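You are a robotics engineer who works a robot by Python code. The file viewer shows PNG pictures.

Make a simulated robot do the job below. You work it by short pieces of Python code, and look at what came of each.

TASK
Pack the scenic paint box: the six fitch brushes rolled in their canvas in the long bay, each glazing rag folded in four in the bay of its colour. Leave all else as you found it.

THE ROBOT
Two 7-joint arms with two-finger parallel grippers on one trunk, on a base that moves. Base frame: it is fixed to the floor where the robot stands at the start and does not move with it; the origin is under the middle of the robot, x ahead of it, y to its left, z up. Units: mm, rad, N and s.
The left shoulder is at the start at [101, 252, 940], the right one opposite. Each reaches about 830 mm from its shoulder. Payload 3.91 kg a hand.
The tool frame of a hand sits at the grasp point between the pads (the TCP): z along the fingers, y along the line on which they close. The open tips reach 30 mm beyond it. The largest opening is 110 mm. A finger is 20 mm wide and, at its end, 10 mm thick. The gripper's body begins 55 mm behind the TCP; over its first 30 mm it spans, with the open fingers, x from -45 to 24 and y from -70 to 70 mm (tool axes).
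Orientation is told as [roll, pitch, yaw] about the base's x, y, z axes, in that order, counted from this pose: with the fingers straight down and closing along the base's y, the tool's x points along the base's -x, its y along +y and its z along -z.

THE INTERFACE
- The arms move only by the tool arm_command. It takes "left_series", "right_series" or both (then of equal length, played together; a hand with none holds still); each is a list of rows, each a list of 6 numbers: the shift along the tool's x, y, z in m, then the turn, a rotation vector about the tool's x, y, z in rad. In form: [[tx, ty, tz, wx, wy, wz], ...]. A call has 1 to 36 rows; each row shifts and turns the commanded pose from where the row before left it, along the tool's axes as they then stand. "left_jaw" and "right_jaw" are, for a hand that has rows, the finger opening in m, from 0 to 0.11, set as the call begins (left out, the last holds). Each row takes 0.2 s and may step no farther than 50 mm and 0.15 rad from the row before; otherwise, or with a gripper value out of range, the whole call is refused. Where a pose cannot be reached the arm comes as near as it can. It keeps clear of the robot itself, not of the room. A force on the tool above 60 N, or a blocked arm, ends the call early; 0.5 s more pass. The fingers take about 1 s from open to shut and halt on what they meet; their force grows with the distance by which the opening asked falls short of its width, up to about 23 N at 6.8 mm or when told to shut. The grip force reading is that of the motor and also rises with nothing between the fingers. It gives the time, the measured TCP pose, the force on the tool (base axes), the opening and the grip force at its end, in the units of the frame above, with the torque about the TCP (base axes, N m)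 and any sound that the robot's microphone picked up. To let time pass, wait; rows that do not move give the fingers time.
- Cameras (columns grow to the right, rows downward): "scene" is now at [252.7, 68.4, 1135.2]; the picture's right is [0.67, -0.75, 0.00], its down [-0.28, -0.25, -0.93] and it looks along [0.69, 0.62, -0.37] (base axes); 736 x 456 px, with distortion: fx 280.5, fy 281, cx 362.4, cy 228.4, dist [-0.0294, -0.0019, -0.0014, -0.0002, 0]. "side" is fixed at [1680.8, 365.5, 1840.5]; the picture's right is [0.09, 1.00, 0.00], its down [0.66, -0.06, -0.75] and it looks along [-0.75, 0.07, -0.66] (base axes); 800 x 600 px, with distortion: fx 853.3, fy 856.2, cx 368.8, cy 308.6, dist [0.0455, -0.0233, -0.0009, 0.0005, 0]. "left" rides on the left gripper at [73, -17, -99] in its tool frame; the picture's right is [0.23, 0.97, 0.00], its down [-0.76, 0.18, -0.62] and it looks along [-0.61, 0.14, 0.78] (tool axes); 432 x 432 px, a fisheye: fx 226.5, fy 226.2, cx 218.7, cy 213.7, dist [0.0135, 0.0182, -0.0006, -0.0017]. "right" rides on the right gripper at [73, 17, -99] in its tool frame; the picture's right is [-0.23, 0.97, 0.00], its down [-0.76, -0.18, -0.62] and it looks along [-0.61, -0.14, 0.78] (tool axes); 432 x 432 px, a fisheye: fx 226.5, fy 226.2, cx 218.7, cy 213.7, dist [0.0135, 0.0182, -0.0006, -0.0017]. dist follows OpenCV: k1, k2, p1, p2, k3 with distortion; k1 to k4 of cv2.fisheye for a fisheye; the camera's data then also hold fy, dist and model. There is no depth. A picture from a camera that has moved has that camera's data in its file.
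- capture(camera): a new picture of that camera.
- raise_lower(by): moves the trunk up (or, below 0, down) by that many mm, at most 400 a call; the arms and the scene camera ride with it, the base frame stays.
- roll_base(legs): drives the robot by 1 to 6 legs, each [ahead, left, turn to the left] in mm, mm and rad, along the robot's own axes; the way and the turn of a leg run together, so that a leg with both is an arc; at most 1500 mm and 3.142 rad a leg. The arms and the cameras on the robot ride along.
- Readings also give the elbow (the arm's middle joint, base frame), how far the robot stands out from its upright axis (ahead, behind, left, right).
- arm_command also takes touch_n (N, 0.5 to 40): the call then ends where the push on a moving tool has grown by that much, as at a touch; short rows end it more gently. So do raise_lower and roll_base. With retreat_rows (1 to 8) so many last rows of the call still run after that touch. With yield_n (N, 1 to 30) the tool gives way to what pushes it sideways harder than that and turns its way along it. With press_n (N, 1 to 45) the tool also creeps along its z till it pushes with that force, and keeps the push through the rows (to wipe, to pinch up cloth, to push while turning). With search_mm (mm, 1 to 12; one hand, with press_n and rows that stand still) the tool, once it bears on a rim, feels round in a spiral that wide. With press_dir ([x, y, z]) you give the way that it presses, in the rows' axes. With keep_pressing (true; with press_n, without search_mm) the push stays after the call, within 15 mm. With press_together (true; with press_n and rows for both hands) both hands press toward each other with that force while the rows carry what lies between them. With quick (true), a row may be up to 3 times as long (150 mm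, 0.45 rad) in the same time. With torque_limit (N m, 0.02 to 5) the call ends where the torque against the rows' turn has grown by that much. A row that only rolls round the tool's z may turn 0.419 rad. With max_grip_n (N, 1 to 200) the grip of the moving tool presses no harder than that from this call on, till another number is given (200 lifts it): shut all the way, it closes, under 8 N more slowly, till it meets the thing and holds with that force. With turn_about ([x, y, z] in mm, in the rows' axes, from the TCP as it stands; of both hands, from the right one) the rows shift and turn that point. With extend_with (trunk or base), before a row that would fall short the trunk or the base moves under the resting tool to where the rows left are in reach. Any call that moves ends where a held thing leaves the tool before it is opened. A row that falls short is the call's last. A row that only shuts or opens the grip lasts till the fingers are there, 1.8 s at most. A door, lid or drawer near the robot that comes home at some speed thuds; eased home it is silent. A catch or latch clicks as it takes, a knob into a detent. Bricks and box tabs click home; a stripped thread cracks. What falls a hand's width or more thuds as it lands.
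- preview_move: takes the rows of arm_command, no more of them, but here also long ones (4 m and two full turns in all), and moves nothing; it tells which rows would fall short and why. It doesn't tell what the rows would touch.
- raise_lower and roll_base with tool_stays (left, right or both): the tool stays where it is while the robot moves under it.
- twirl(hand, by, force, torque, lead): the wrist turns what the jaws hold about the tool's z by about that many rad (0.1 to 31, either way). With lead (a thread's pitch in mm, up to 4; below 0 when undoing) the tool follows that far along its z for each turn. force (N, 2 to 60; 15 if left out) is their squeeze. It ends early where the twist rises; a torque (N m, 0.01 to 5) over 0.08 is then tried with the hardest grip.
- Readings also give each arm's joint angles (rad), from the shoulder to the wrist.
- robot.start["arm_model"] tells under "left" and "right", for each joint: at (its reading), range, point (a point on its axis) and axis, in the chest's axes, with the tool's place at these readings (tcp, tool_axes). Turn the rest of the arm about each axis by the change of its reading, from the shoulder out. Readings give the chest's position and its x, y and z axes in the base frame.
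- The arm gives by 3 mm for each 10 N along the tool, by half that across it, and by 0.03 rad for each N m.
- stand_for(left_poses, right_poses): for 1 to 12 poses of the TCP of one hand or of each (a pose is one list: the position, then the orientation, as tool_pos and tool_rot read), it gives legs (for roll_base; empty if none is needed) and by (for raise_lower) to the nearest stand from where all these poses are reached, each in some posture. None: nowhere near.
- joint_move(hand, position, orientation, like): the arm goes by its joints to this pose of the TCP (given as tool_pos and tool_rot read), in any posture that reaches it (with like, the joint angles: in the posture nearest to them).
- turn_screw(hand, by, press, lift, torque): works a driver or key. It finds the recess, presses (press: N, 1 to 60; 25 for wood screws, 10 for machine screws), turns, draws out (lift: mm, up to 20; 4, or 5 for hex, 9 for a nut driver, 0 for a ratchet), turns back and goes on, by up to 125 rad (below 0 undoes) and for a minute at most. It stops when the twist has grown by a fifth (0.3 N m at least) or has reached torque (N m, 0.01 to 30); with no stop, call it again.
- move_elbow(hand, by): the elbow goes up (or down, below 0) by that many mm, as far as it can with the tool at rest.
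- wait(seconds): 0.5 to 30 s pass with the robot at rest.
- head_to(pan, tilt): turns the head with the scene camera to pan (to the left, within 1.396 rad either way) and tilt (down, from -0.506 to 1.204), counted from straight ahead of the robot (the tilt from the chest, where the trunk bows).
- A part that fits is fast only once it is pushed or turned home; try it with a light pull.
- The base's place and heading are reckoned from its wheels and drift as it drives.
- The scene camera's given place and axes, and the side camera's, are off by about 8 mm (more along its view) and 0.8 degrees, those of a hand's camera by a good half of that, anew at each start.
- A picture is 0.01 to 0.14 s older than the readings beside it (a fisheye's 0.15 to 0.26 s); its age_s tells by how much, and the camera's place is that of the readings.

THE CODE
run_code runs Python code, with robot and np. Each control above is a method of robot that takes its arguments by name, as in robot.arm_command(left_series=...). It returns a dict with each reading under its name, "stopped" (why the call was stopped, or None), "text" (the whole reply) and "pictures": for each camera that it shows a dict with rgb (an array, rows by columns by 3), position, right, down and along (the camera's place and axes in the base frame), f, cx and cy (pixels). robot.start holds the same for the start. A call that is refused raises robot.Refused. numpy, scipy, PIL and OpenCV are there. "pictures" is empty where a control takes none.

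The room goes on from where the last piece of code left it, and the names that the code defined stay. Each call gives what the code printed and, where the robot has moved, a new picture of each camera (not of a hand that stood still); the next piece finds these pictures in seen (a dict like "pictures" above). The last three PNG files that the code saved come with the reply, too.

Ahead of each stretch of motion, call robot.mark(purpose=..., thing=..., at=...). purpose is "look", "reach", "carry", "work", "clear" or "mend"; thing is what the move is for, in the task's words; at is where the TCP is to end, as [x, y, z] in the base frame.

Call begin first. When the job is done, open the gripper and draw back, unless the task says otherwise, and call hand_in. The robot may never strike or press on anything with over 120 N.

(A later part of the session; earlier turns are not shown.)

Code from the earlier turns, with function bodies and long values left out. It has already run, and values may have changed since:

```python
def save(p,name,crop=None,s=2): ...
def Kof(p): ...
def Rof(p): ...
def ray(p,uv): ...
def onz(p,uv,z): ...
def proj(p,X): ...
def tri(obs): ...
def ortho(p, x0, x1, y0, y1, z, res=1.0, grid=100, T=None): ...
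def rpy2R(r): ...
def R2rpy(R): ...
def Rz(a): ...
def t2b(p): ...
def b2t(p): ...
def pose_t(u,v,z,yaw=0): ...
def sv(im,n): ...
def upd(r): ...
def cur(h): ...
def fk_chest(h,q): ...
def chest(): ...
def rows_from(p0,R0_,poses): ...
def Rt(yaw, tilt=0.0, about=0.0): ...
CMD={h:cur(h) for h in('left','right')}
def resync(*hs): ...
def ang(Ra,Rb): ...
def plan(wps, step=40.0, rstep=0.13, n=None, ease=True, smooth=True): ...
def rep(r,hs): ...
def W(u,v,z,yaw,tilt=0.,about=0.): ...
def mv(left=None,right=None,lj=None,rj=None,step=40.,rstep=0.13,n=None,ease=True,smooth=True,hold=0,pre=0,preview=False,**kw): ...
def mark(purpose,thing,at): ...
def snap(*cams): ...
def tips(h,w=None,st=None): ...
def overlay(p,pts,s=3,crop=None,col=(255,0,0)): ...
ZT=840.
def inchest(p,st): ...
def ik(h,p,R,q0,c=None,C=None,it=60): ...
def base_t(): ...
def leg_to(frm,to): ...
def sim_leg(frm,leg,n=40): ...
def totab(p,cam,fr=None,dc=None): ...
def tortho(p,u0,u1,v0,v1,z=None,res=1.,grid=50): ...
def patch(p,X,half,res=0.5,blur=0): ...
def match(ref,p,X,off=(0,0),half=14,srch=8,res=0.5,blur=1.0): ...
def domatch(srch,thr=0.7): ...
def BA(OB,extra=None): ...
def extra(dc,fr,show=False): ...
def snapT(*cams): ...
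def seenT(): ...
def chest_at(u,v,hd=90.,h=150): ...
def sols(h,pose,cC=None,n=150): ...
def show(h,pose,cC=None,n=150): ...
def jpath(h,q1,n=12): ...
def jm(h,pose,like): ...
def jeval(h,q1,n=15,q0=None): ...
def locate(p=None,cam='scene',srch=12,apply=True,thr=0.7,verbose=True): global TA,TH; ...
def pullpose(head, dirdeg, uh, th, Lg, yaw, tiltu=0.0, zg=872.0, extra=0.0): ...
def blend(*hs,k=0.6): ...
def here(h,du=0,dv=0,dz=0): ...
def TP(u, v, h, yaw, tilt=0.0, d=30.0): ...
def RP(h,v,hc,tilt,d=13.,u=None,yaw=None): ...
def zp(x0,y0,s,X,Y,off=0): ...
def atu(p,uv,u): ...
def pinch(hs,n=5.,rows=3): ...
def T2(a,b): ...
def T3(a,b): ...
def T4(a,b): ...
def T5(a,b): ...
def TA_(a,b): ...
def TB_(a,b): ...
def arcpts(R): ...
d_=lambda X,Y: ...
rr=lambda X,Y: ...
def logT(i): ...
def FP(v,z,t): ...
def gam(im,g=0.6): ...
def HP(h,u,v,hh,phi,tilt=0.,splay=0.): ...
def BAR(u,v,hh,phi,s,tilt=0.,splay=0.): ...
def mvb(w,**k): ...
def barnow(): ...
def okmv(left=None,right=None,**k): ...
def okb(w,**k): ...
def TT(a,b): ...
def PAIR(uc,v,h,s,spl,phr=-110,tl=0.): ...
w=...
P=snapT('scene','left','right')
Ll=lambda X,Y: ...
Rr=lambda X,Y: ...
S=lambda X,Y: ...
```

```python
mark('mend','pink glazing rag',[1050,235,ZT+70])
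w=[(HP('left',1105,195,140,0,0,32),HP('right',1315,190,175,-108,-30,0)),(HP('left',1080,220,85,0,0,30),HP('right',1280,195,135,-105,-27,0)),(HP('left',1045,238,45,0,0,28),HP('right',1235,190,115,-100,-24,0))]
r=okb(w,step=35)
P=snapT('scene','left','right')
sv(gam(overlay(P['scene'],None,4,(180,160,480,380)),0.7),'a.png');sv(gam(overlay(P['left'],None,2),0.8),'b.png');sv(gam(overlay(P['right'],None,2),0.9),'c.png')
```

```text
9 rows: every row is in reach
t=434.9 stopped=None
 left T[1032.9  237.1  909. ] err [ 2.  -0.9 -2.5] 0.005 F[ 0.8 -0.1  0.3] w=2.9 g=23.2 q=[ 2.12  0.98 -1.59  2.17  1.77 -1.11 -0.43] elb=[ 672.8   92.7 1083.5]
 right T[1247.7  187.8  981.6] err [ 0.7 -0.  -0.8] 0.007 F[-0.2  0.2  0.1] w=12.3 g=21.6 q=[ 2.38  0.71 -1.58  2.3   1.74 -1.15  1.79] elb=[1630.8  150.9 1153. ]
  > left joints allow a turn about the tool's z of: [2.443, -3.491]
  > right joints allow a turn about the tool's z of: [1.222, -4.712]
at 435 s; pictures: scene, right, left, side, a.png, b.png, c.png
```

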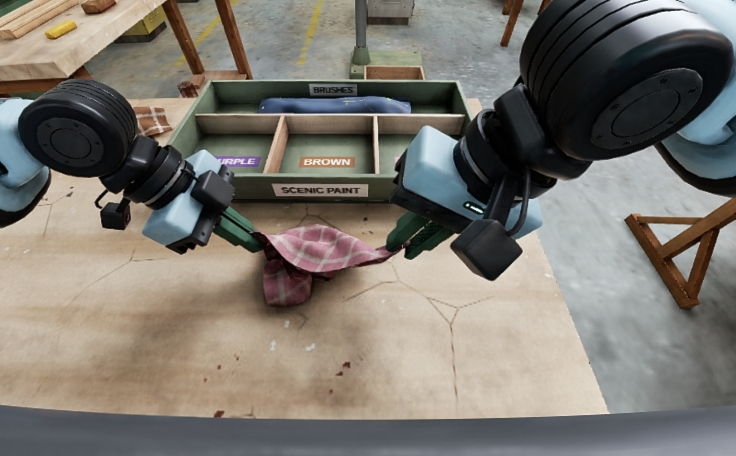

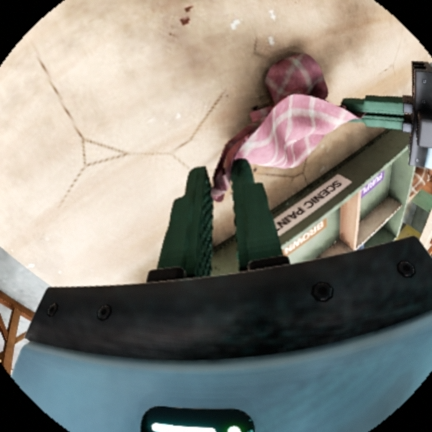

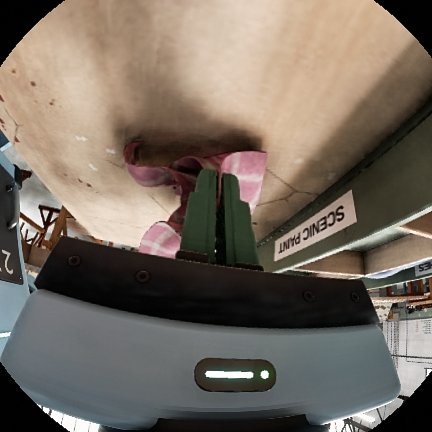

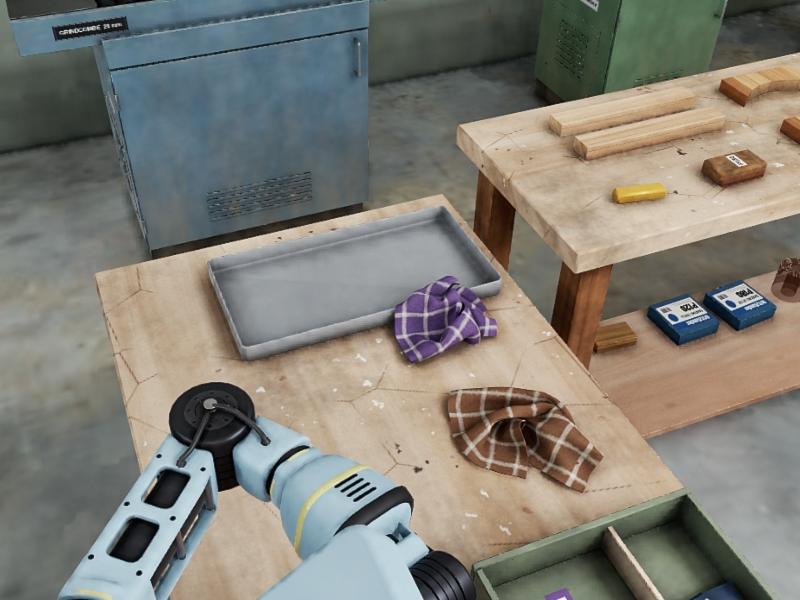

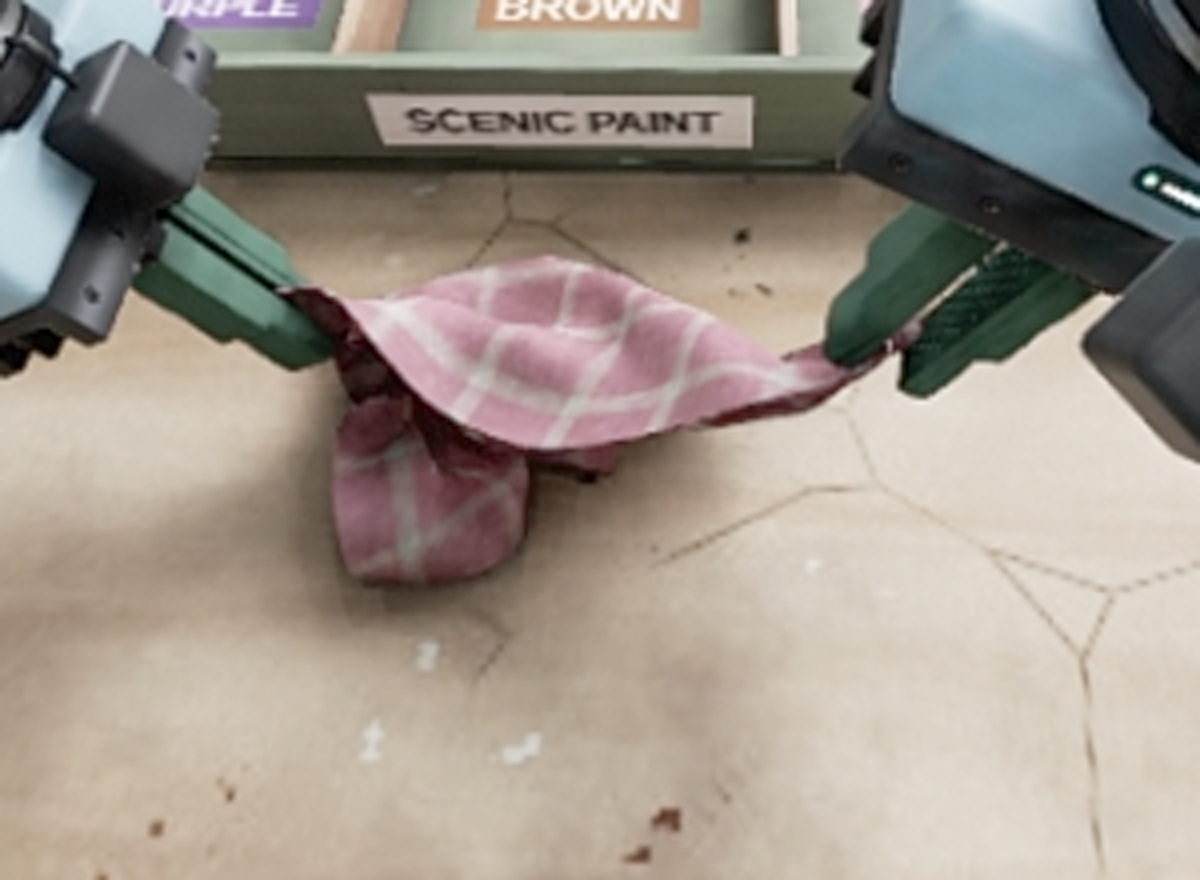

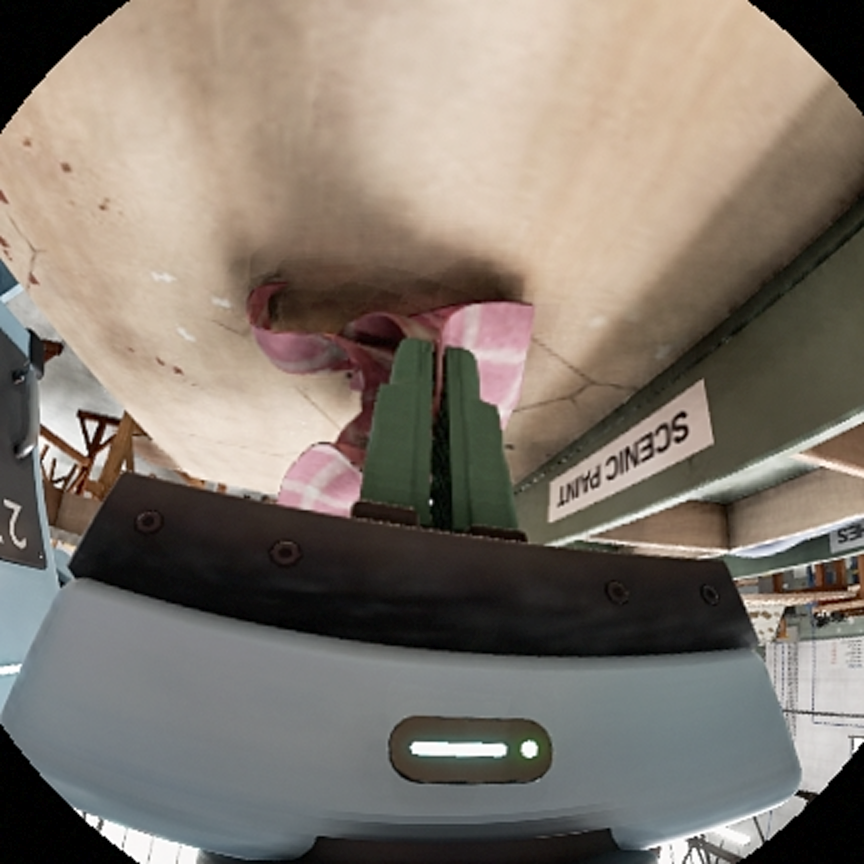

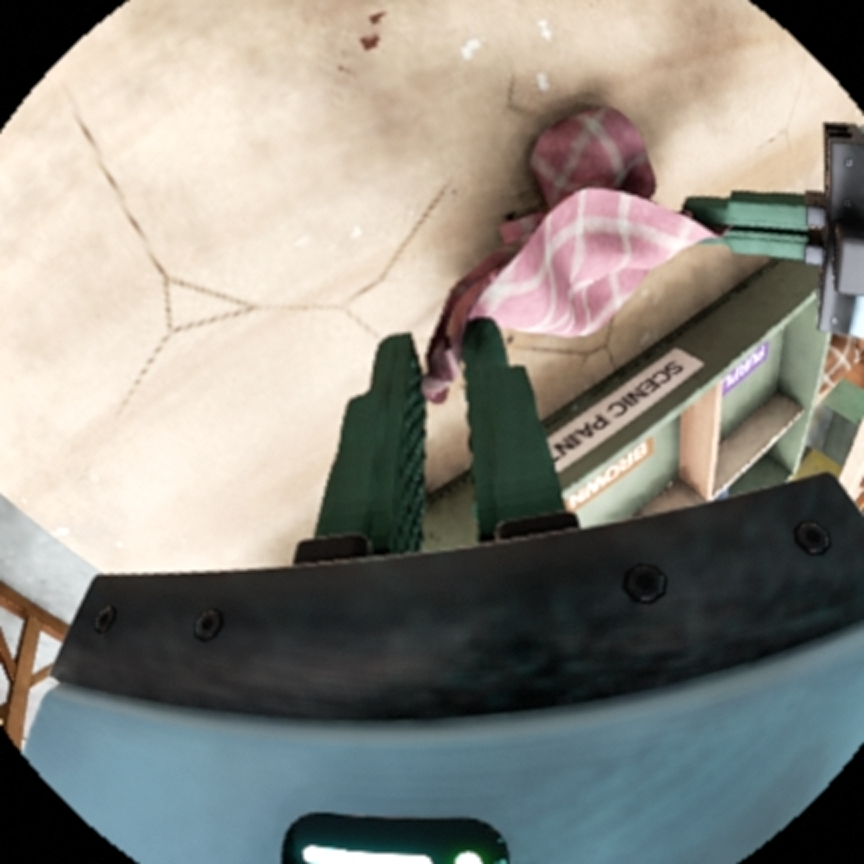

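```python
S=lambda X,Y: zp(180,160,4,X,Y)
print(tri([(P['scene'],S(412,545)),(P['right'],(595/2,128/2))]),tri([(P['scene'],S(400,452)),(P['right'],(617/2,183/2))]))
for q in [(335,490),(352,578),(420,585),(500,565),(528,500)]: print(onz(P['scene'],S(*q),ZT+15),end=' ')
print(onz(P['left'],(135,142),ZT+2),onz(P['left'],(127,160),ZT+20))
wl=[HP('left',1043,238,45,0,0,34),HP('left',1040,240,45,0,0,40),HP('left',1040,240,45,0,0,40)]
wr=[HP('right',1160,165,85,-100,-26,0),HP('right',1092,170,50,-100,-26,0),HP('right',1088,174,14,-100,-26,0)]
mv(left=wl,right=wr,preview=True)
```

```text
(array([1088.4,  169.6,  866.8]), [0.9, 0.9]) (array([1076.1,  207.6,  859.6]), [0.9, 0.9])
[1054.2  193.7  855. ] [1066.7  161.5  855. ] [1090.3  159.3  855. ] [1116.5  166.6  855. ] [1123.4  190.6  855. ] [1071.8  167.5  842. ] [1074.7  165.7  860. ]
6 rows: every row is in reach
at 435 s; pictures: scene, side
```

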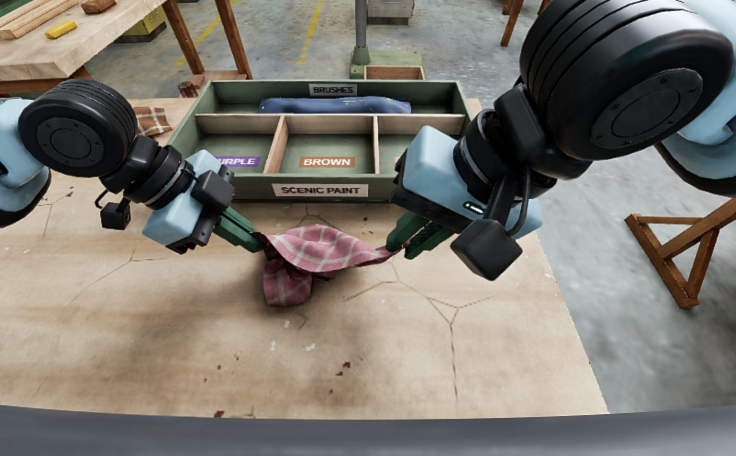

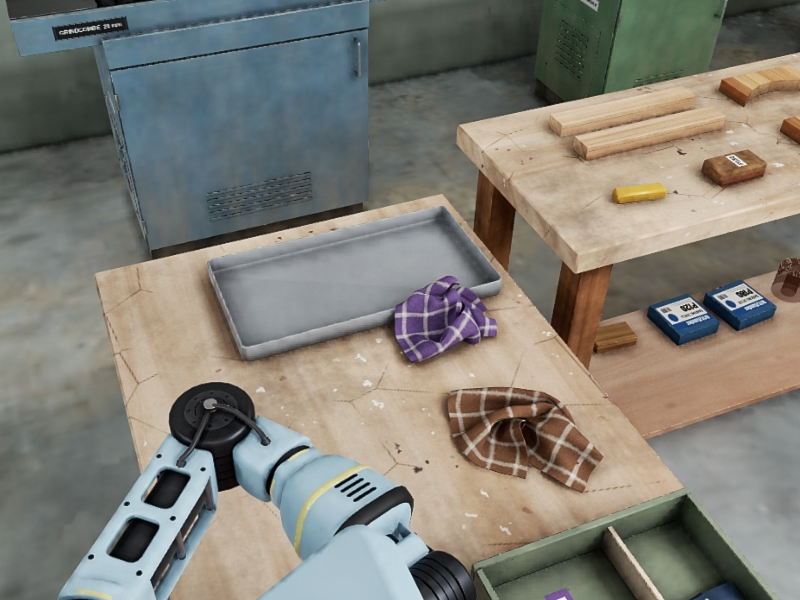

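```python
mark('mend','pink glazing rag',[1095,177,ZT+35])
wr=[HP('right',1160,165,85,-100,-26,0),HP('right',1088,173,50,-100,-26,0),HP('right',1083,177,13,-100,-26,0)]
r=okmv(left=wl,right=wr,step=35)
dn=lambda h:[float(x) for x in CMD[h][1].T@np.array([0,0,-1.])]
r=mv(right=[],hold=4,press_n=12,press_dir=dn('right'),keep_pressing=True)
P=snapT('scene','left','right')
sv(gam(overlay(P['scene'],None,4,(180,160,480,380)),0.7),'a.png');sv(gam(overlay(P['left'],None,4,(100,90,330,280)),0.7),'b.png');sv(gam(overlay(P['right'],None,3,(100,60,400,300)),0.8),'c.png')
```

```text
7 rows: every row is in reach
t=436.8 stopped=None
 left T[1022.1  238.8  905.1] err [ 1.4 -1.2 -2.9] 0.006 F[ 0.3 -0.6 -0.5] w=2.9 g=23.0 q=[ 2.    1.09 -1.54  2.15  1.89 -0.95 -0.66] elb=[ 649.4   60.7 1062.3]
 right T[1096.5  173.3  879.3] err [ 0.6 -1.4 -0.7] 0.007 F[ 0.7 -0.8  6.4] w=12.4 g=20.6 q=[ 2.19  0.22 -1.74  2.08  1.32 -1.    2.13] elb=[1480.1  220.7 1103.1]
  > left joints allow a turn about the tool's z of: [2.269, -4.189]
  > right joints allow a turn about the tool's z of: [1.396, -5.236]
t=437.7 stopped=None
 right T[1096.6  173.4  878.9] err [ 0.7 -1.3 -1.1] 0.006 F[ 0.3 -1.3 11.9] w=12.3 g=21.1 q=[ 2.19  0.22 -1.74  2.08  1.32 -1.    2.13] elb=[1480.1  220.7 1103.1]
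  > right joints allow a turn about the tool's z of: [1.396, -5.236]
  resync right
at 438 s; pictures: scene, right, left, side, a.png, b.png, c.png
```

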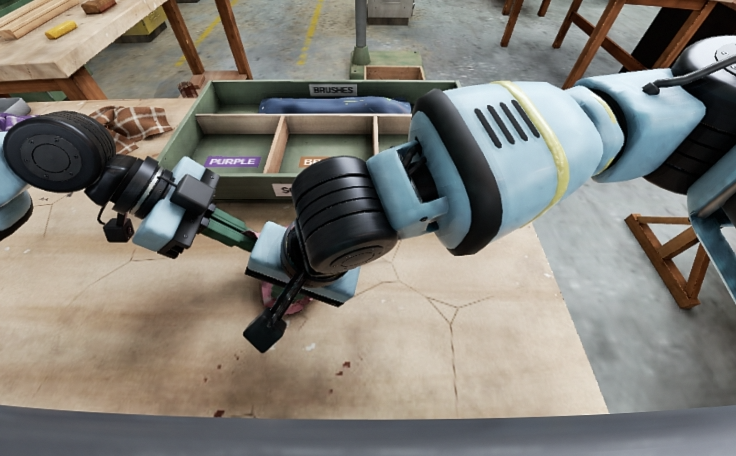

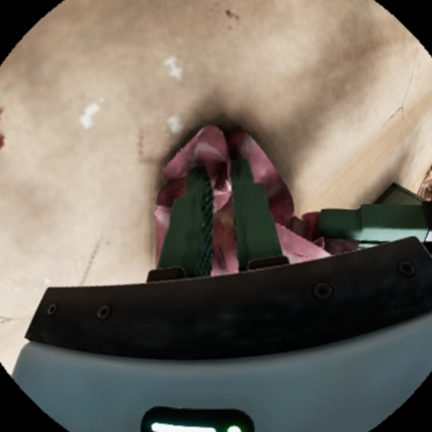

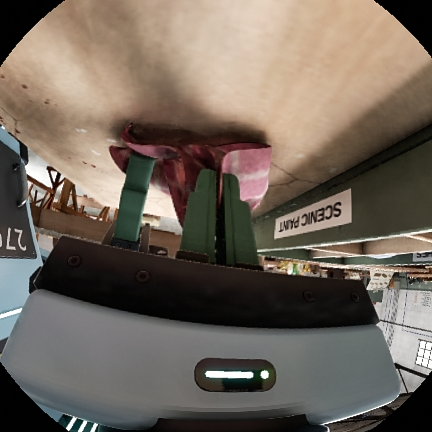

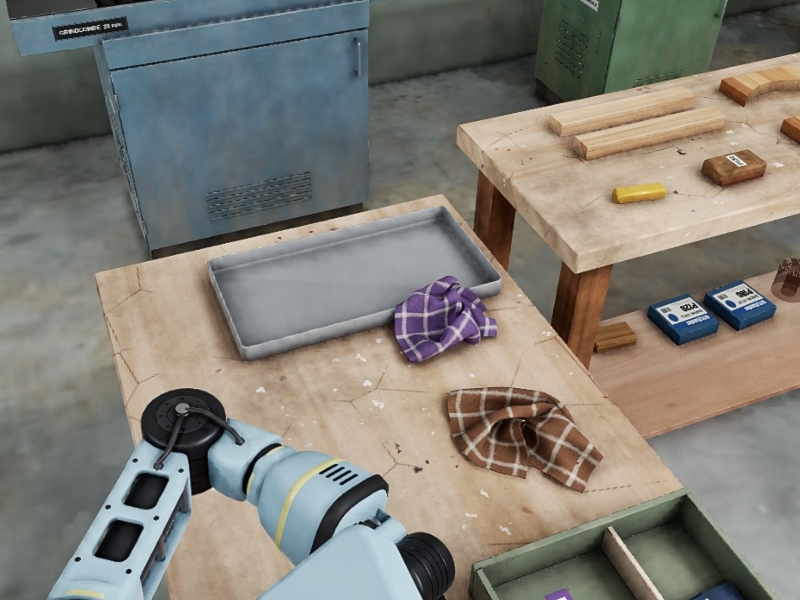

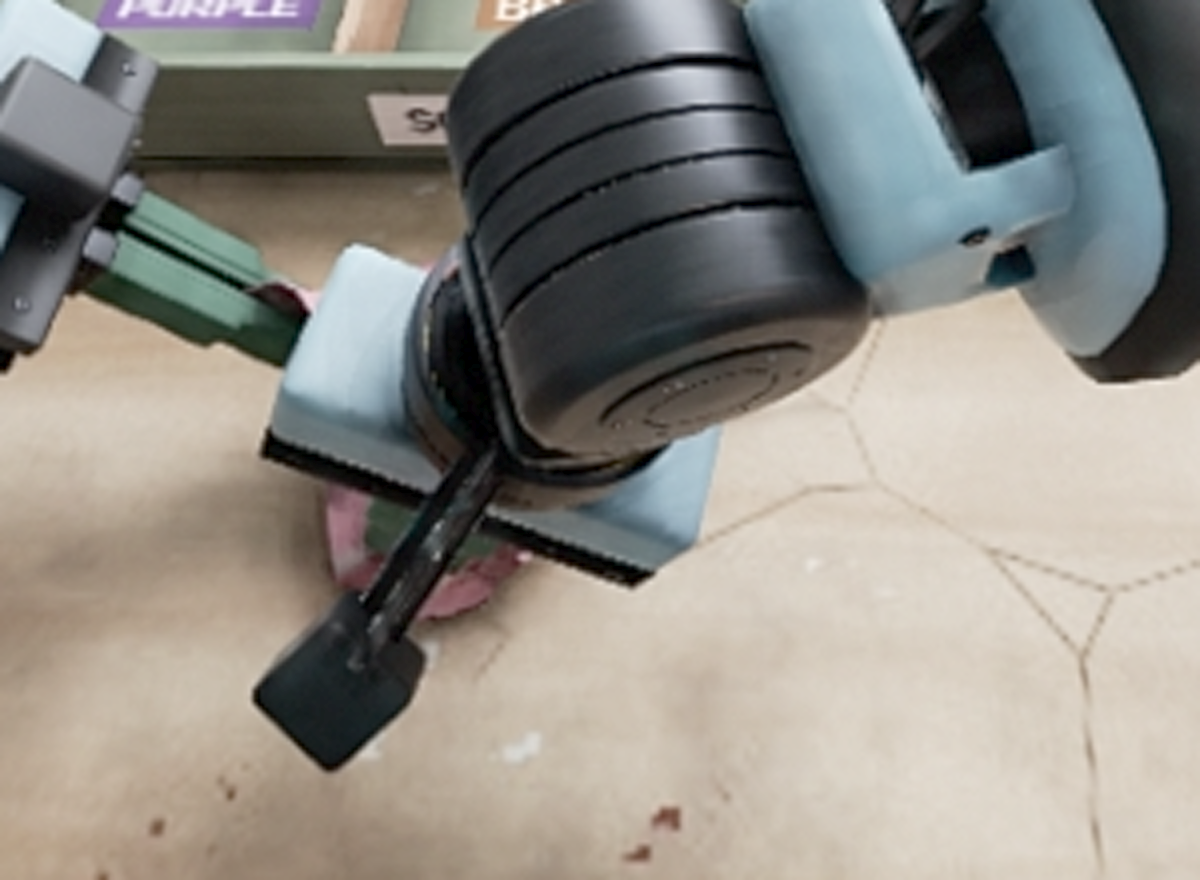

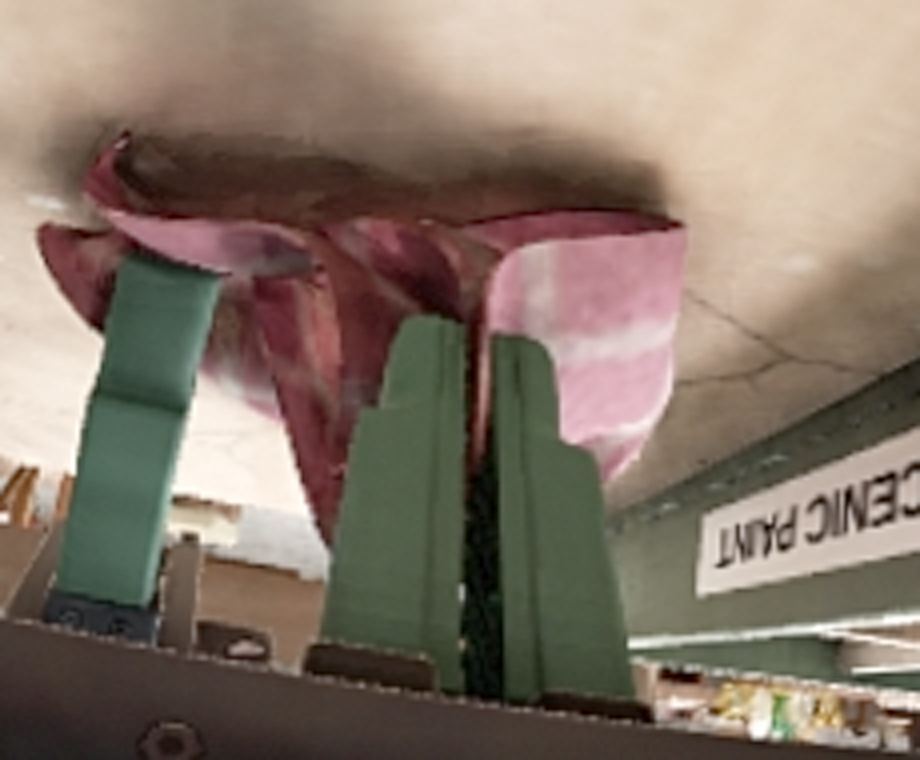

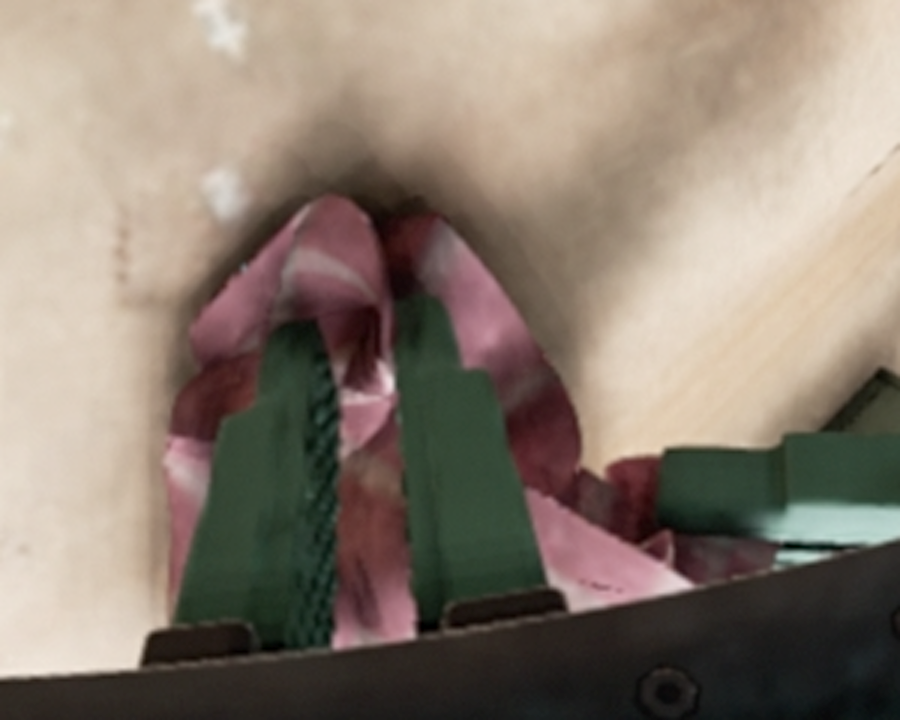

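```python
mark('mend','pink glazing rag',[955,248,ZT+110])
r=okmv(left=[HP('left',975,248,88,0,0,40)],step=15,max_grip_n=6,touch_n=12)
print(r['text'][:600])
P=snapT('scene','left','right')
sv(gam(overlay(P['scene'],None,4,(140,140,440,360)),0.7),'a.png');sv(gam(overlay(P['left'],None,4,(100,90,330,280)),0.7),'b.png');sv(gam(overlay(P['right'],None,3,(132,60,432,300)),0.8),'c.png')
```

```text
7 rows: every row is in reach
t=441.3 stopped=None
 left T[958.5 246.6 948.1] err [ 2.8 -1.4 -2.9] 0.007 F[ 4.6 -2.7 -3.4] w=2.8 g=5.8 q=[ 2.03  1.23 -1.46  2.08  2.07 -1.11 -0.84] elb=[ 629.5   18.3 1078.4]
  > left joints allow a turn about the tool's z of: [2.094, -3.84]
time: 441.3
left_tool_pos: [1236.5, 477.9, 948.1]
left_tool_rot: [-0.003, -0.7, 0.296]
left_contact_force: [5.2, -1.2, -3.4]
left_torque: [-0.01, 0.0, -0.06]
left_grip_width: 2.8
left_grasp_force: 5.8
left_joint angles: [2.026, 1.229, -1.456, 2.079, 2.07, -1.115, -0.843]
left_elbow: [989.7, 162.5, 1078.4]
right_tool_pos: [1388.1, 450.6, 878.4]
right_tool_rot: [0.463, -0.008, 1.693]
right_contact_force: [-4.3, 0.4, 12.2]
right_still pressing with: 12
right_torque: [0.14, 0.15, 0.04]
right_grip_width: 12.2
right_grasp_force: 20.8
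right_joint angles: [2.176, 0.216, -1.754, 2.077, 1.297, -0.99, 2.
at 441 s; pictures: scene, left, side, a.png, b.png, c.png
```

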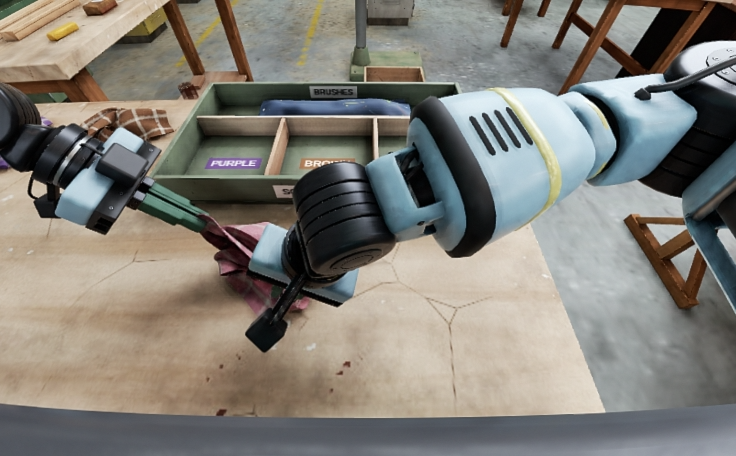

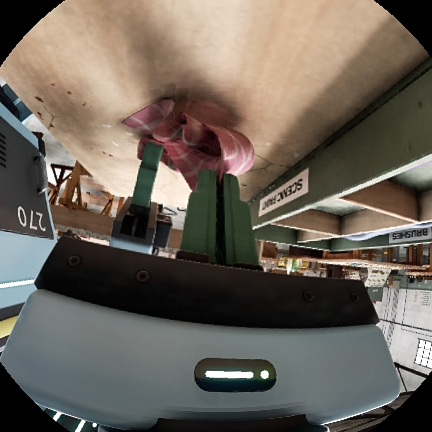

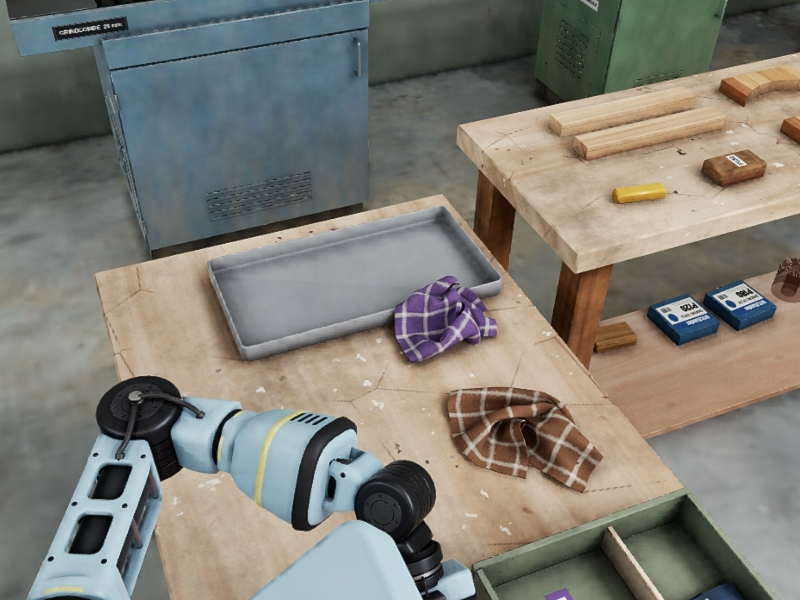

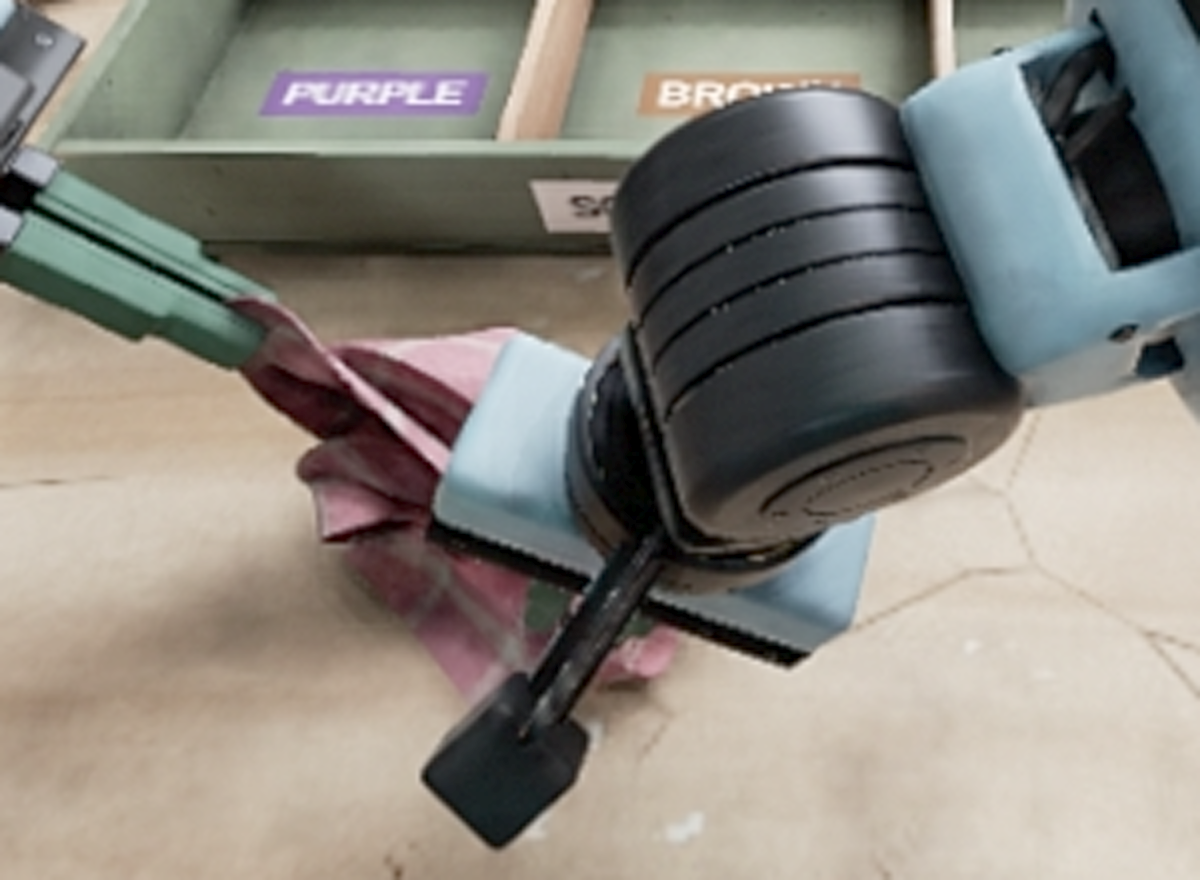

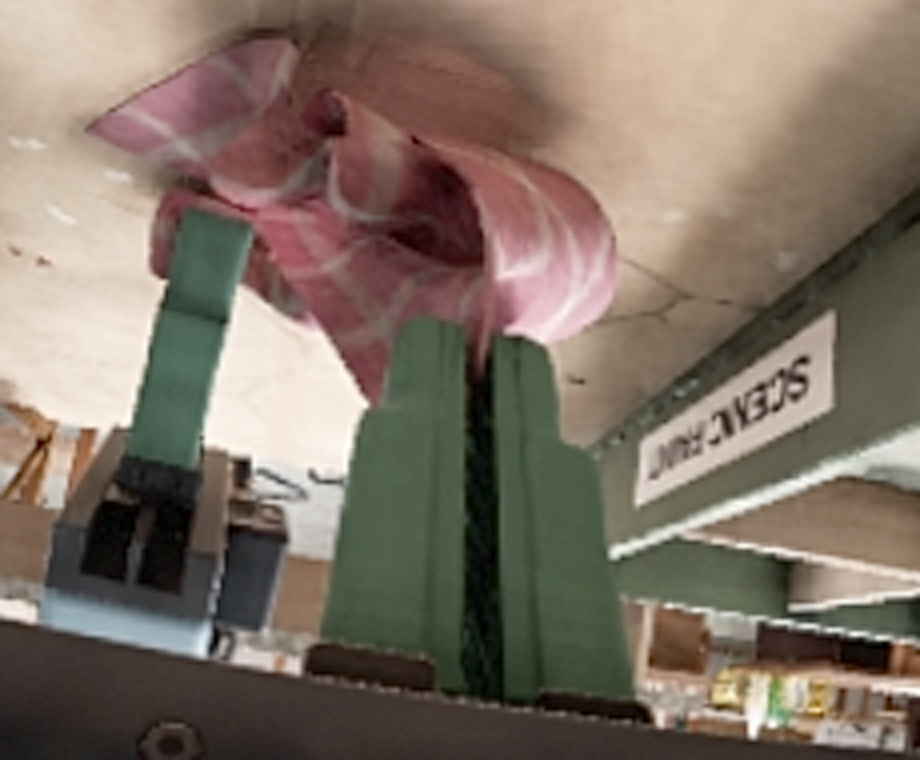

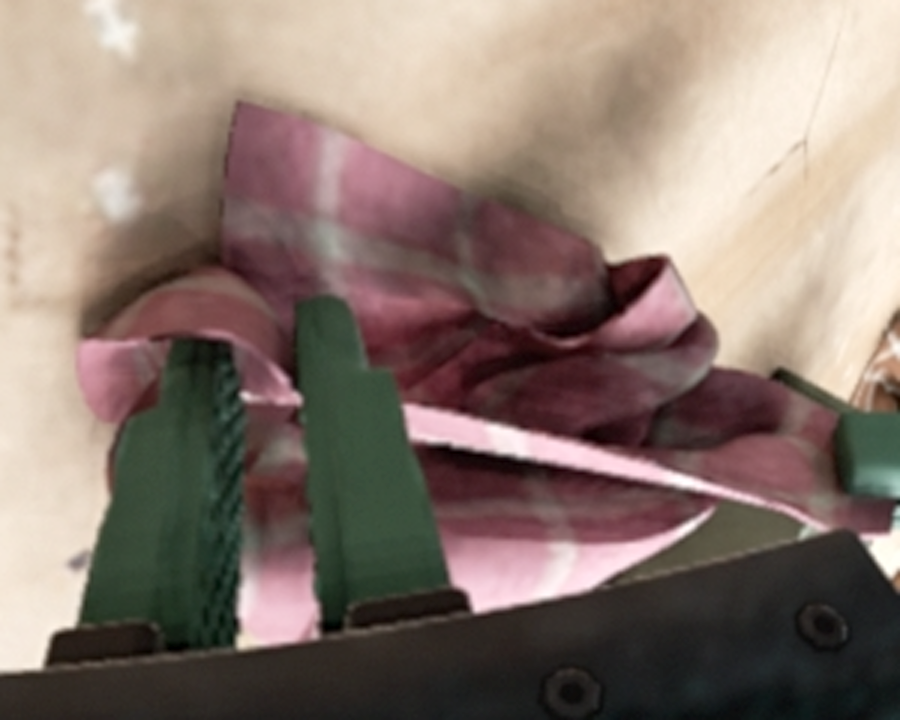

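```python
mark('work','pink glazing rag',[1200,150,ZT+310])
w=[(HP('left',1000,232,92,0,0,38),HP('right',1120,175,55,-100,-26,0)),(HP('left',1055,185,190,0,0,38),HP('right',1250,165,180,-105,-32,0)),PAIR(1200,150,285,114,38)]
r=okb(w,step=35,max_grip_n=200)
P=snapT('scene','left','right')
sv(gam(overlay(P['scene'],None,2),0.7),'a.png');sv(gam(overlay(P['left'],None,2),0.8),'b.png');sv(gam(overlay(P['right'],None,2),0.9),'c.png')
```

```text
12 rows: every row is in reach
t=444.2 stopped=None
 left T[1070.8  149.8 1145.8] err [ 3.3 -0.2 -2.8] 0.004 F[ 0.5 -0.1  0.2] w=1.9 g=23.0 q=[ 2.49  0.94 -1.23  2.21  2.27 -1.27 -0.16] elb=[ 678.8   82.2 1176.8]
 right T[1331.3  147.4 1143.4] err [-0.1  3.7 -5.2] 0.008 F[-0.4  0.1  0. ] w=12.7 g=21.0 q=[ 2.59  1.1  -1.25  2.34  2.16 -1.26  1.76] elb=[1716.8   44.1 1175.1]
  > left joints allow a turn about the tool's z of: [3.142, -3.316]
  > right joints allow a turn about the tool's z of: [1.222, -5.061]
at 444 s; pictures: scene, right, left, side, a.png, b.png, c.png
```

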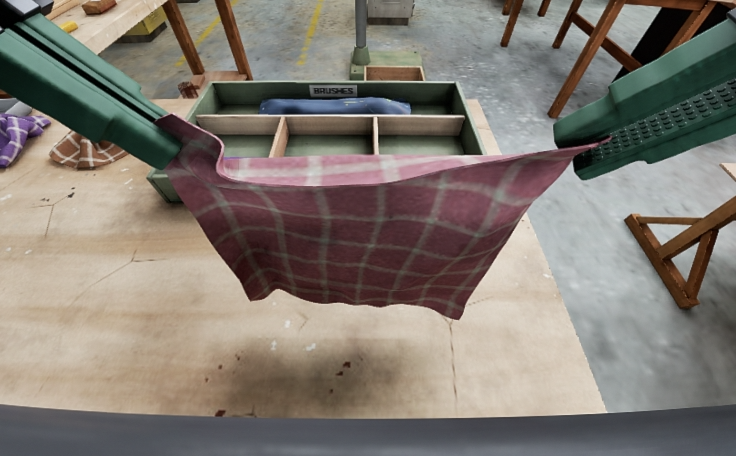

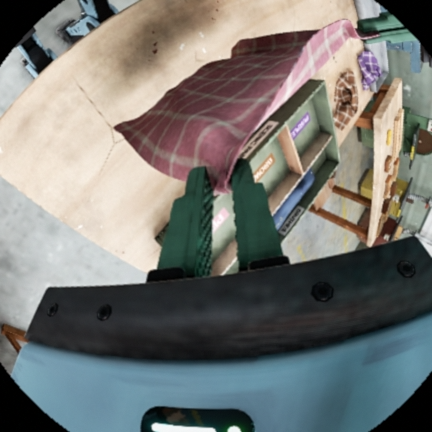

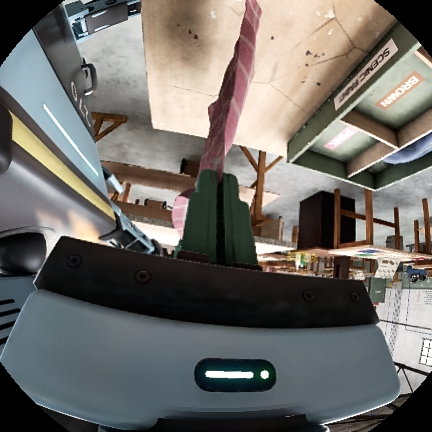

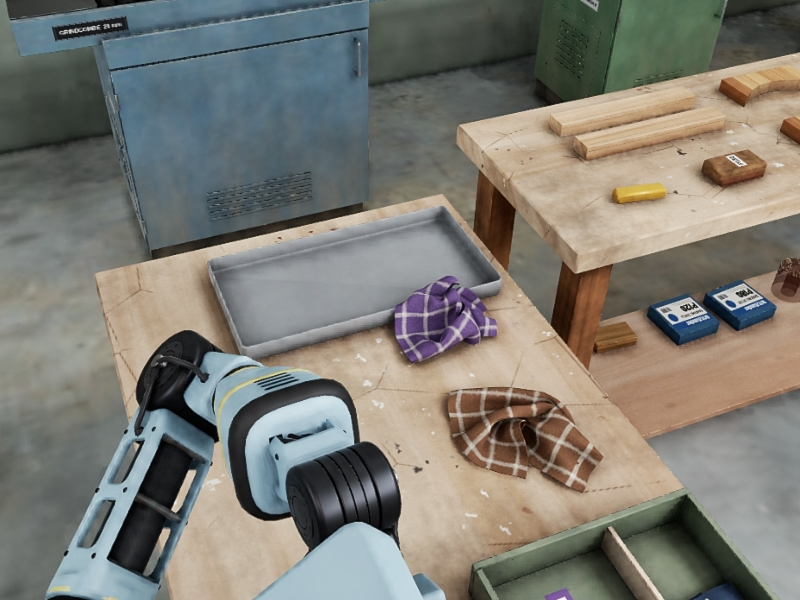

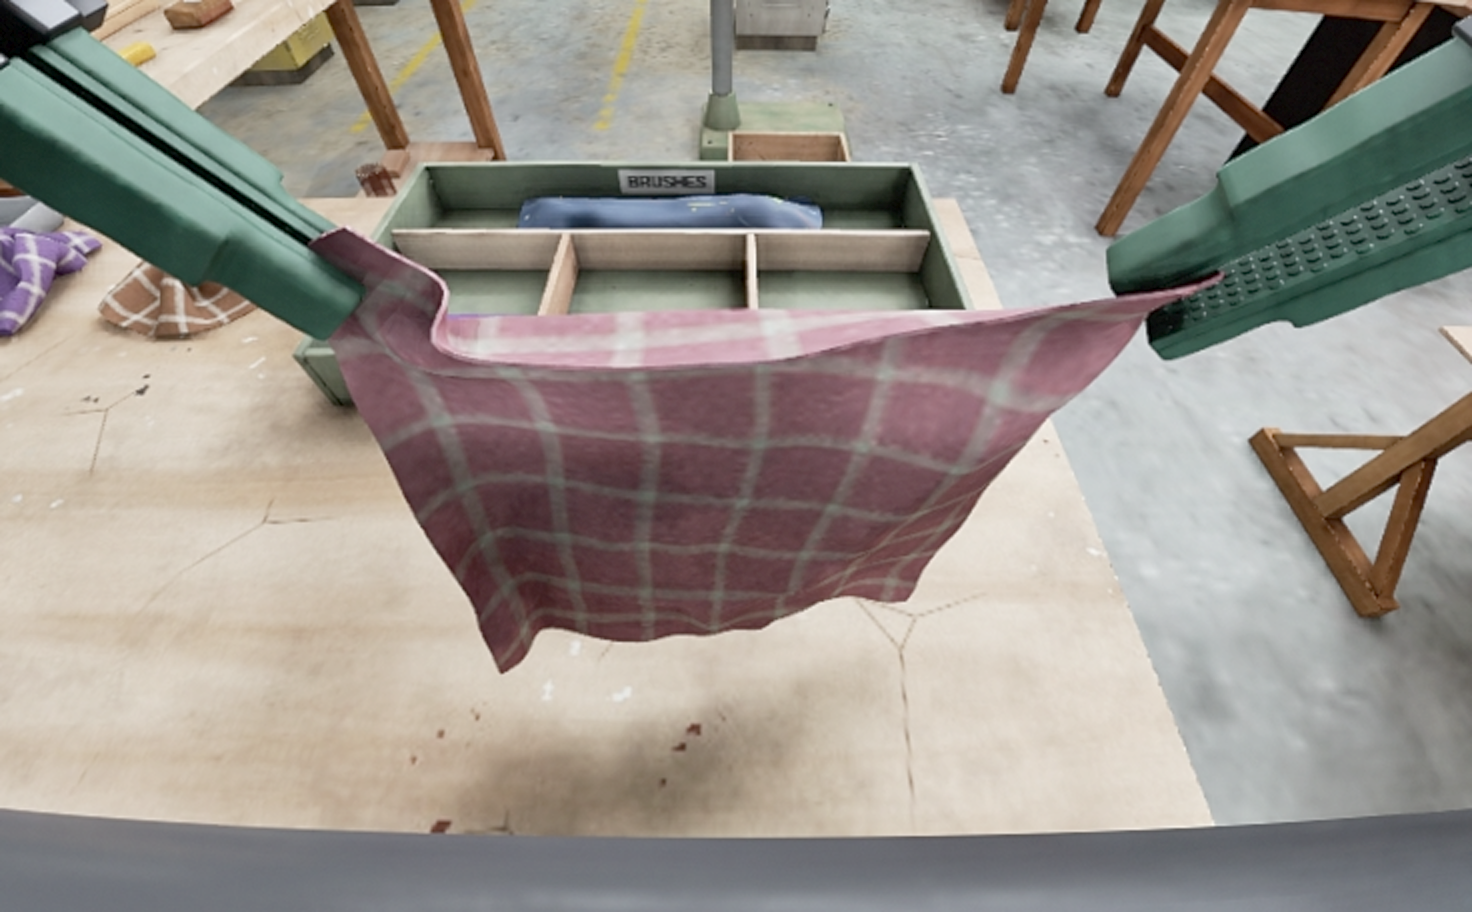

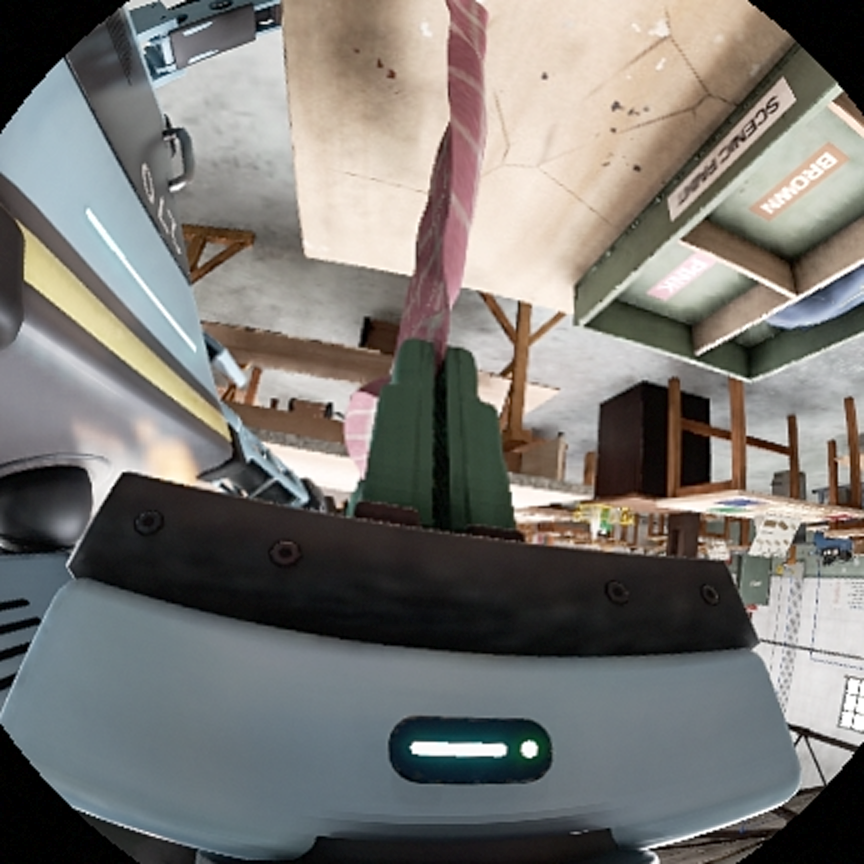

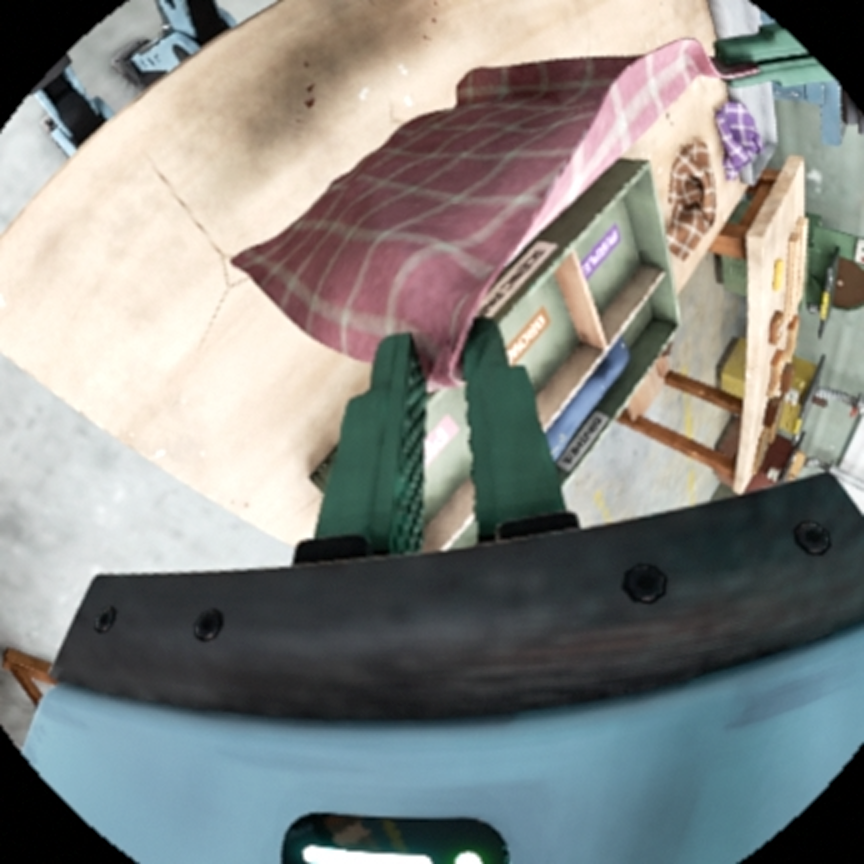

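```python
print(tri([(P['scene'],(454,300)),(P['right'],(116.5,130.5))]),tri([(P['scene'],(251,336)),(P['right'],(229,41))]))
print(barnow())
P2=snapT('scene','right');sv(gam(np.hstack([overlay(P2['scene'],None,2,(130,90,630,380)),overlay(P2['right'],None,2,(100,0,400,290))]),0.7),'a.png')
```

```text
(array([1312.8,  148.9,  886.9]), [7.7, 7.7]) (array([1053.4,  132.9,  865.1]), [16.0, 16.0])
(np.float64(1201.6267267068092), np.float64(151.69697011682595), np.float64(280.90032785402036), np.float64(0.9516925285741701), np.float64(112.36712978485451))
at 447 s; pictures: a.png
```

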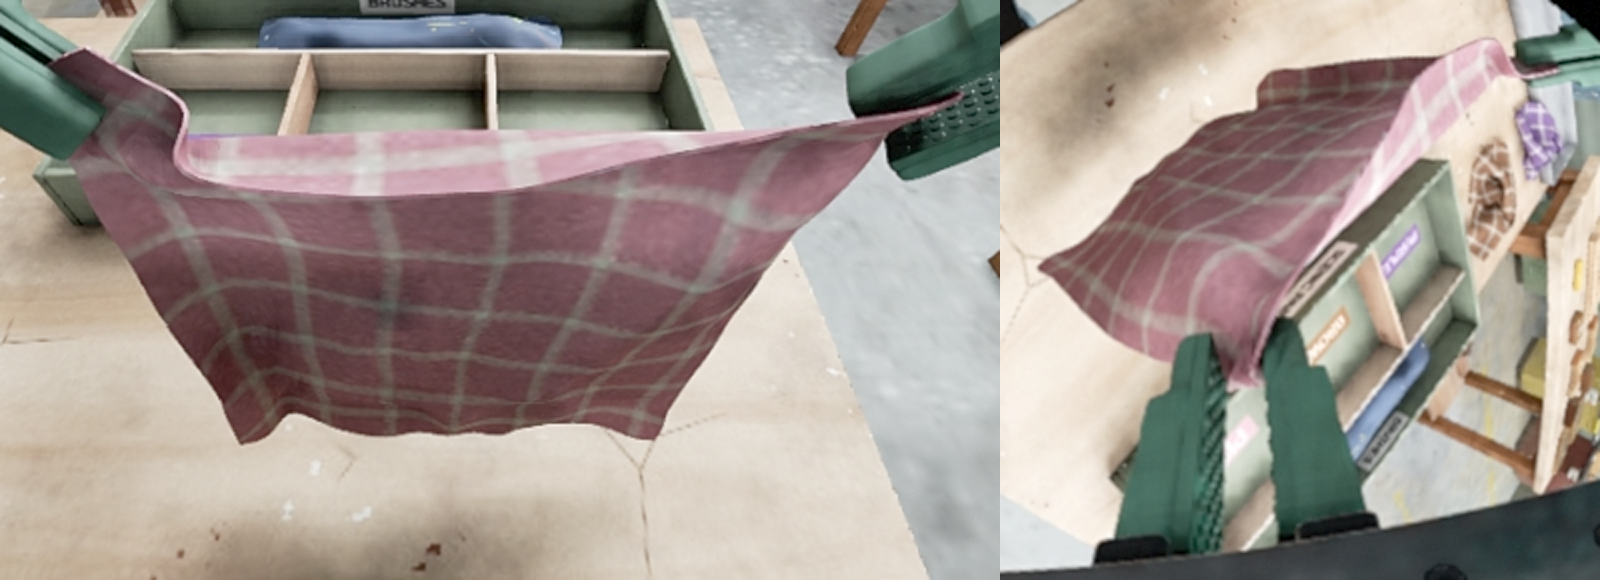

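```python
mark('work','pink glazing rag',[1200,300,ZT+165])
w=[PAIR(1200,160,266,121,37),PAIR(1200,195,240,125,36),PAIR(1200,250,188,126,34),PAIR(1200,300,138,126,32)]
r=okb(w,step=22)
P=snapT('scene','left','right')
sv(gam(overlay(P['scene'],None,3,(180,100,580,360)),0.7),'a.png');sv(gam(tortho(P['scene'],1020,1400,100,380,res=0.4),0.8),'b.png');sv(gam(np.hstack([overlay(P['left'],None,2),overlay(P['right'],None,2)]),0.8),'c.png')
```

```text
11 rows: every row is in reach
t=450.0 stopped=None
 left T[1064.3  298.6  999.6] err [ 6.2 -1.4 -3.8] 0.012 F[ 9.7 -0.2  0.5] w=1.9 g=23.3 q=[ 2.2   0.82 -1.46  1.89  1.97 -1.23 -0.53] elb=[ 710.1  130.  1112. ]
 right T[1337.9  296.6  996.3] err [-3.   2.1 -7.1] 0.008 F[-9.3  1.2 -0.2] w=13.1 g=22.7 q=[ 2.26  0.97 -1.51  2.06  1.8  -1.13  1.44] elb=[1692.1   98.2 1115.2]
  > left joints allow a turn about the tool's z of: [2.443, -4.014]
  > right joints allow a turn about the tool's z of: [1.571, -4.363]
  resync right
at 450 s; pictures: scene, right, left, side, a.png, b.png, c.png
```

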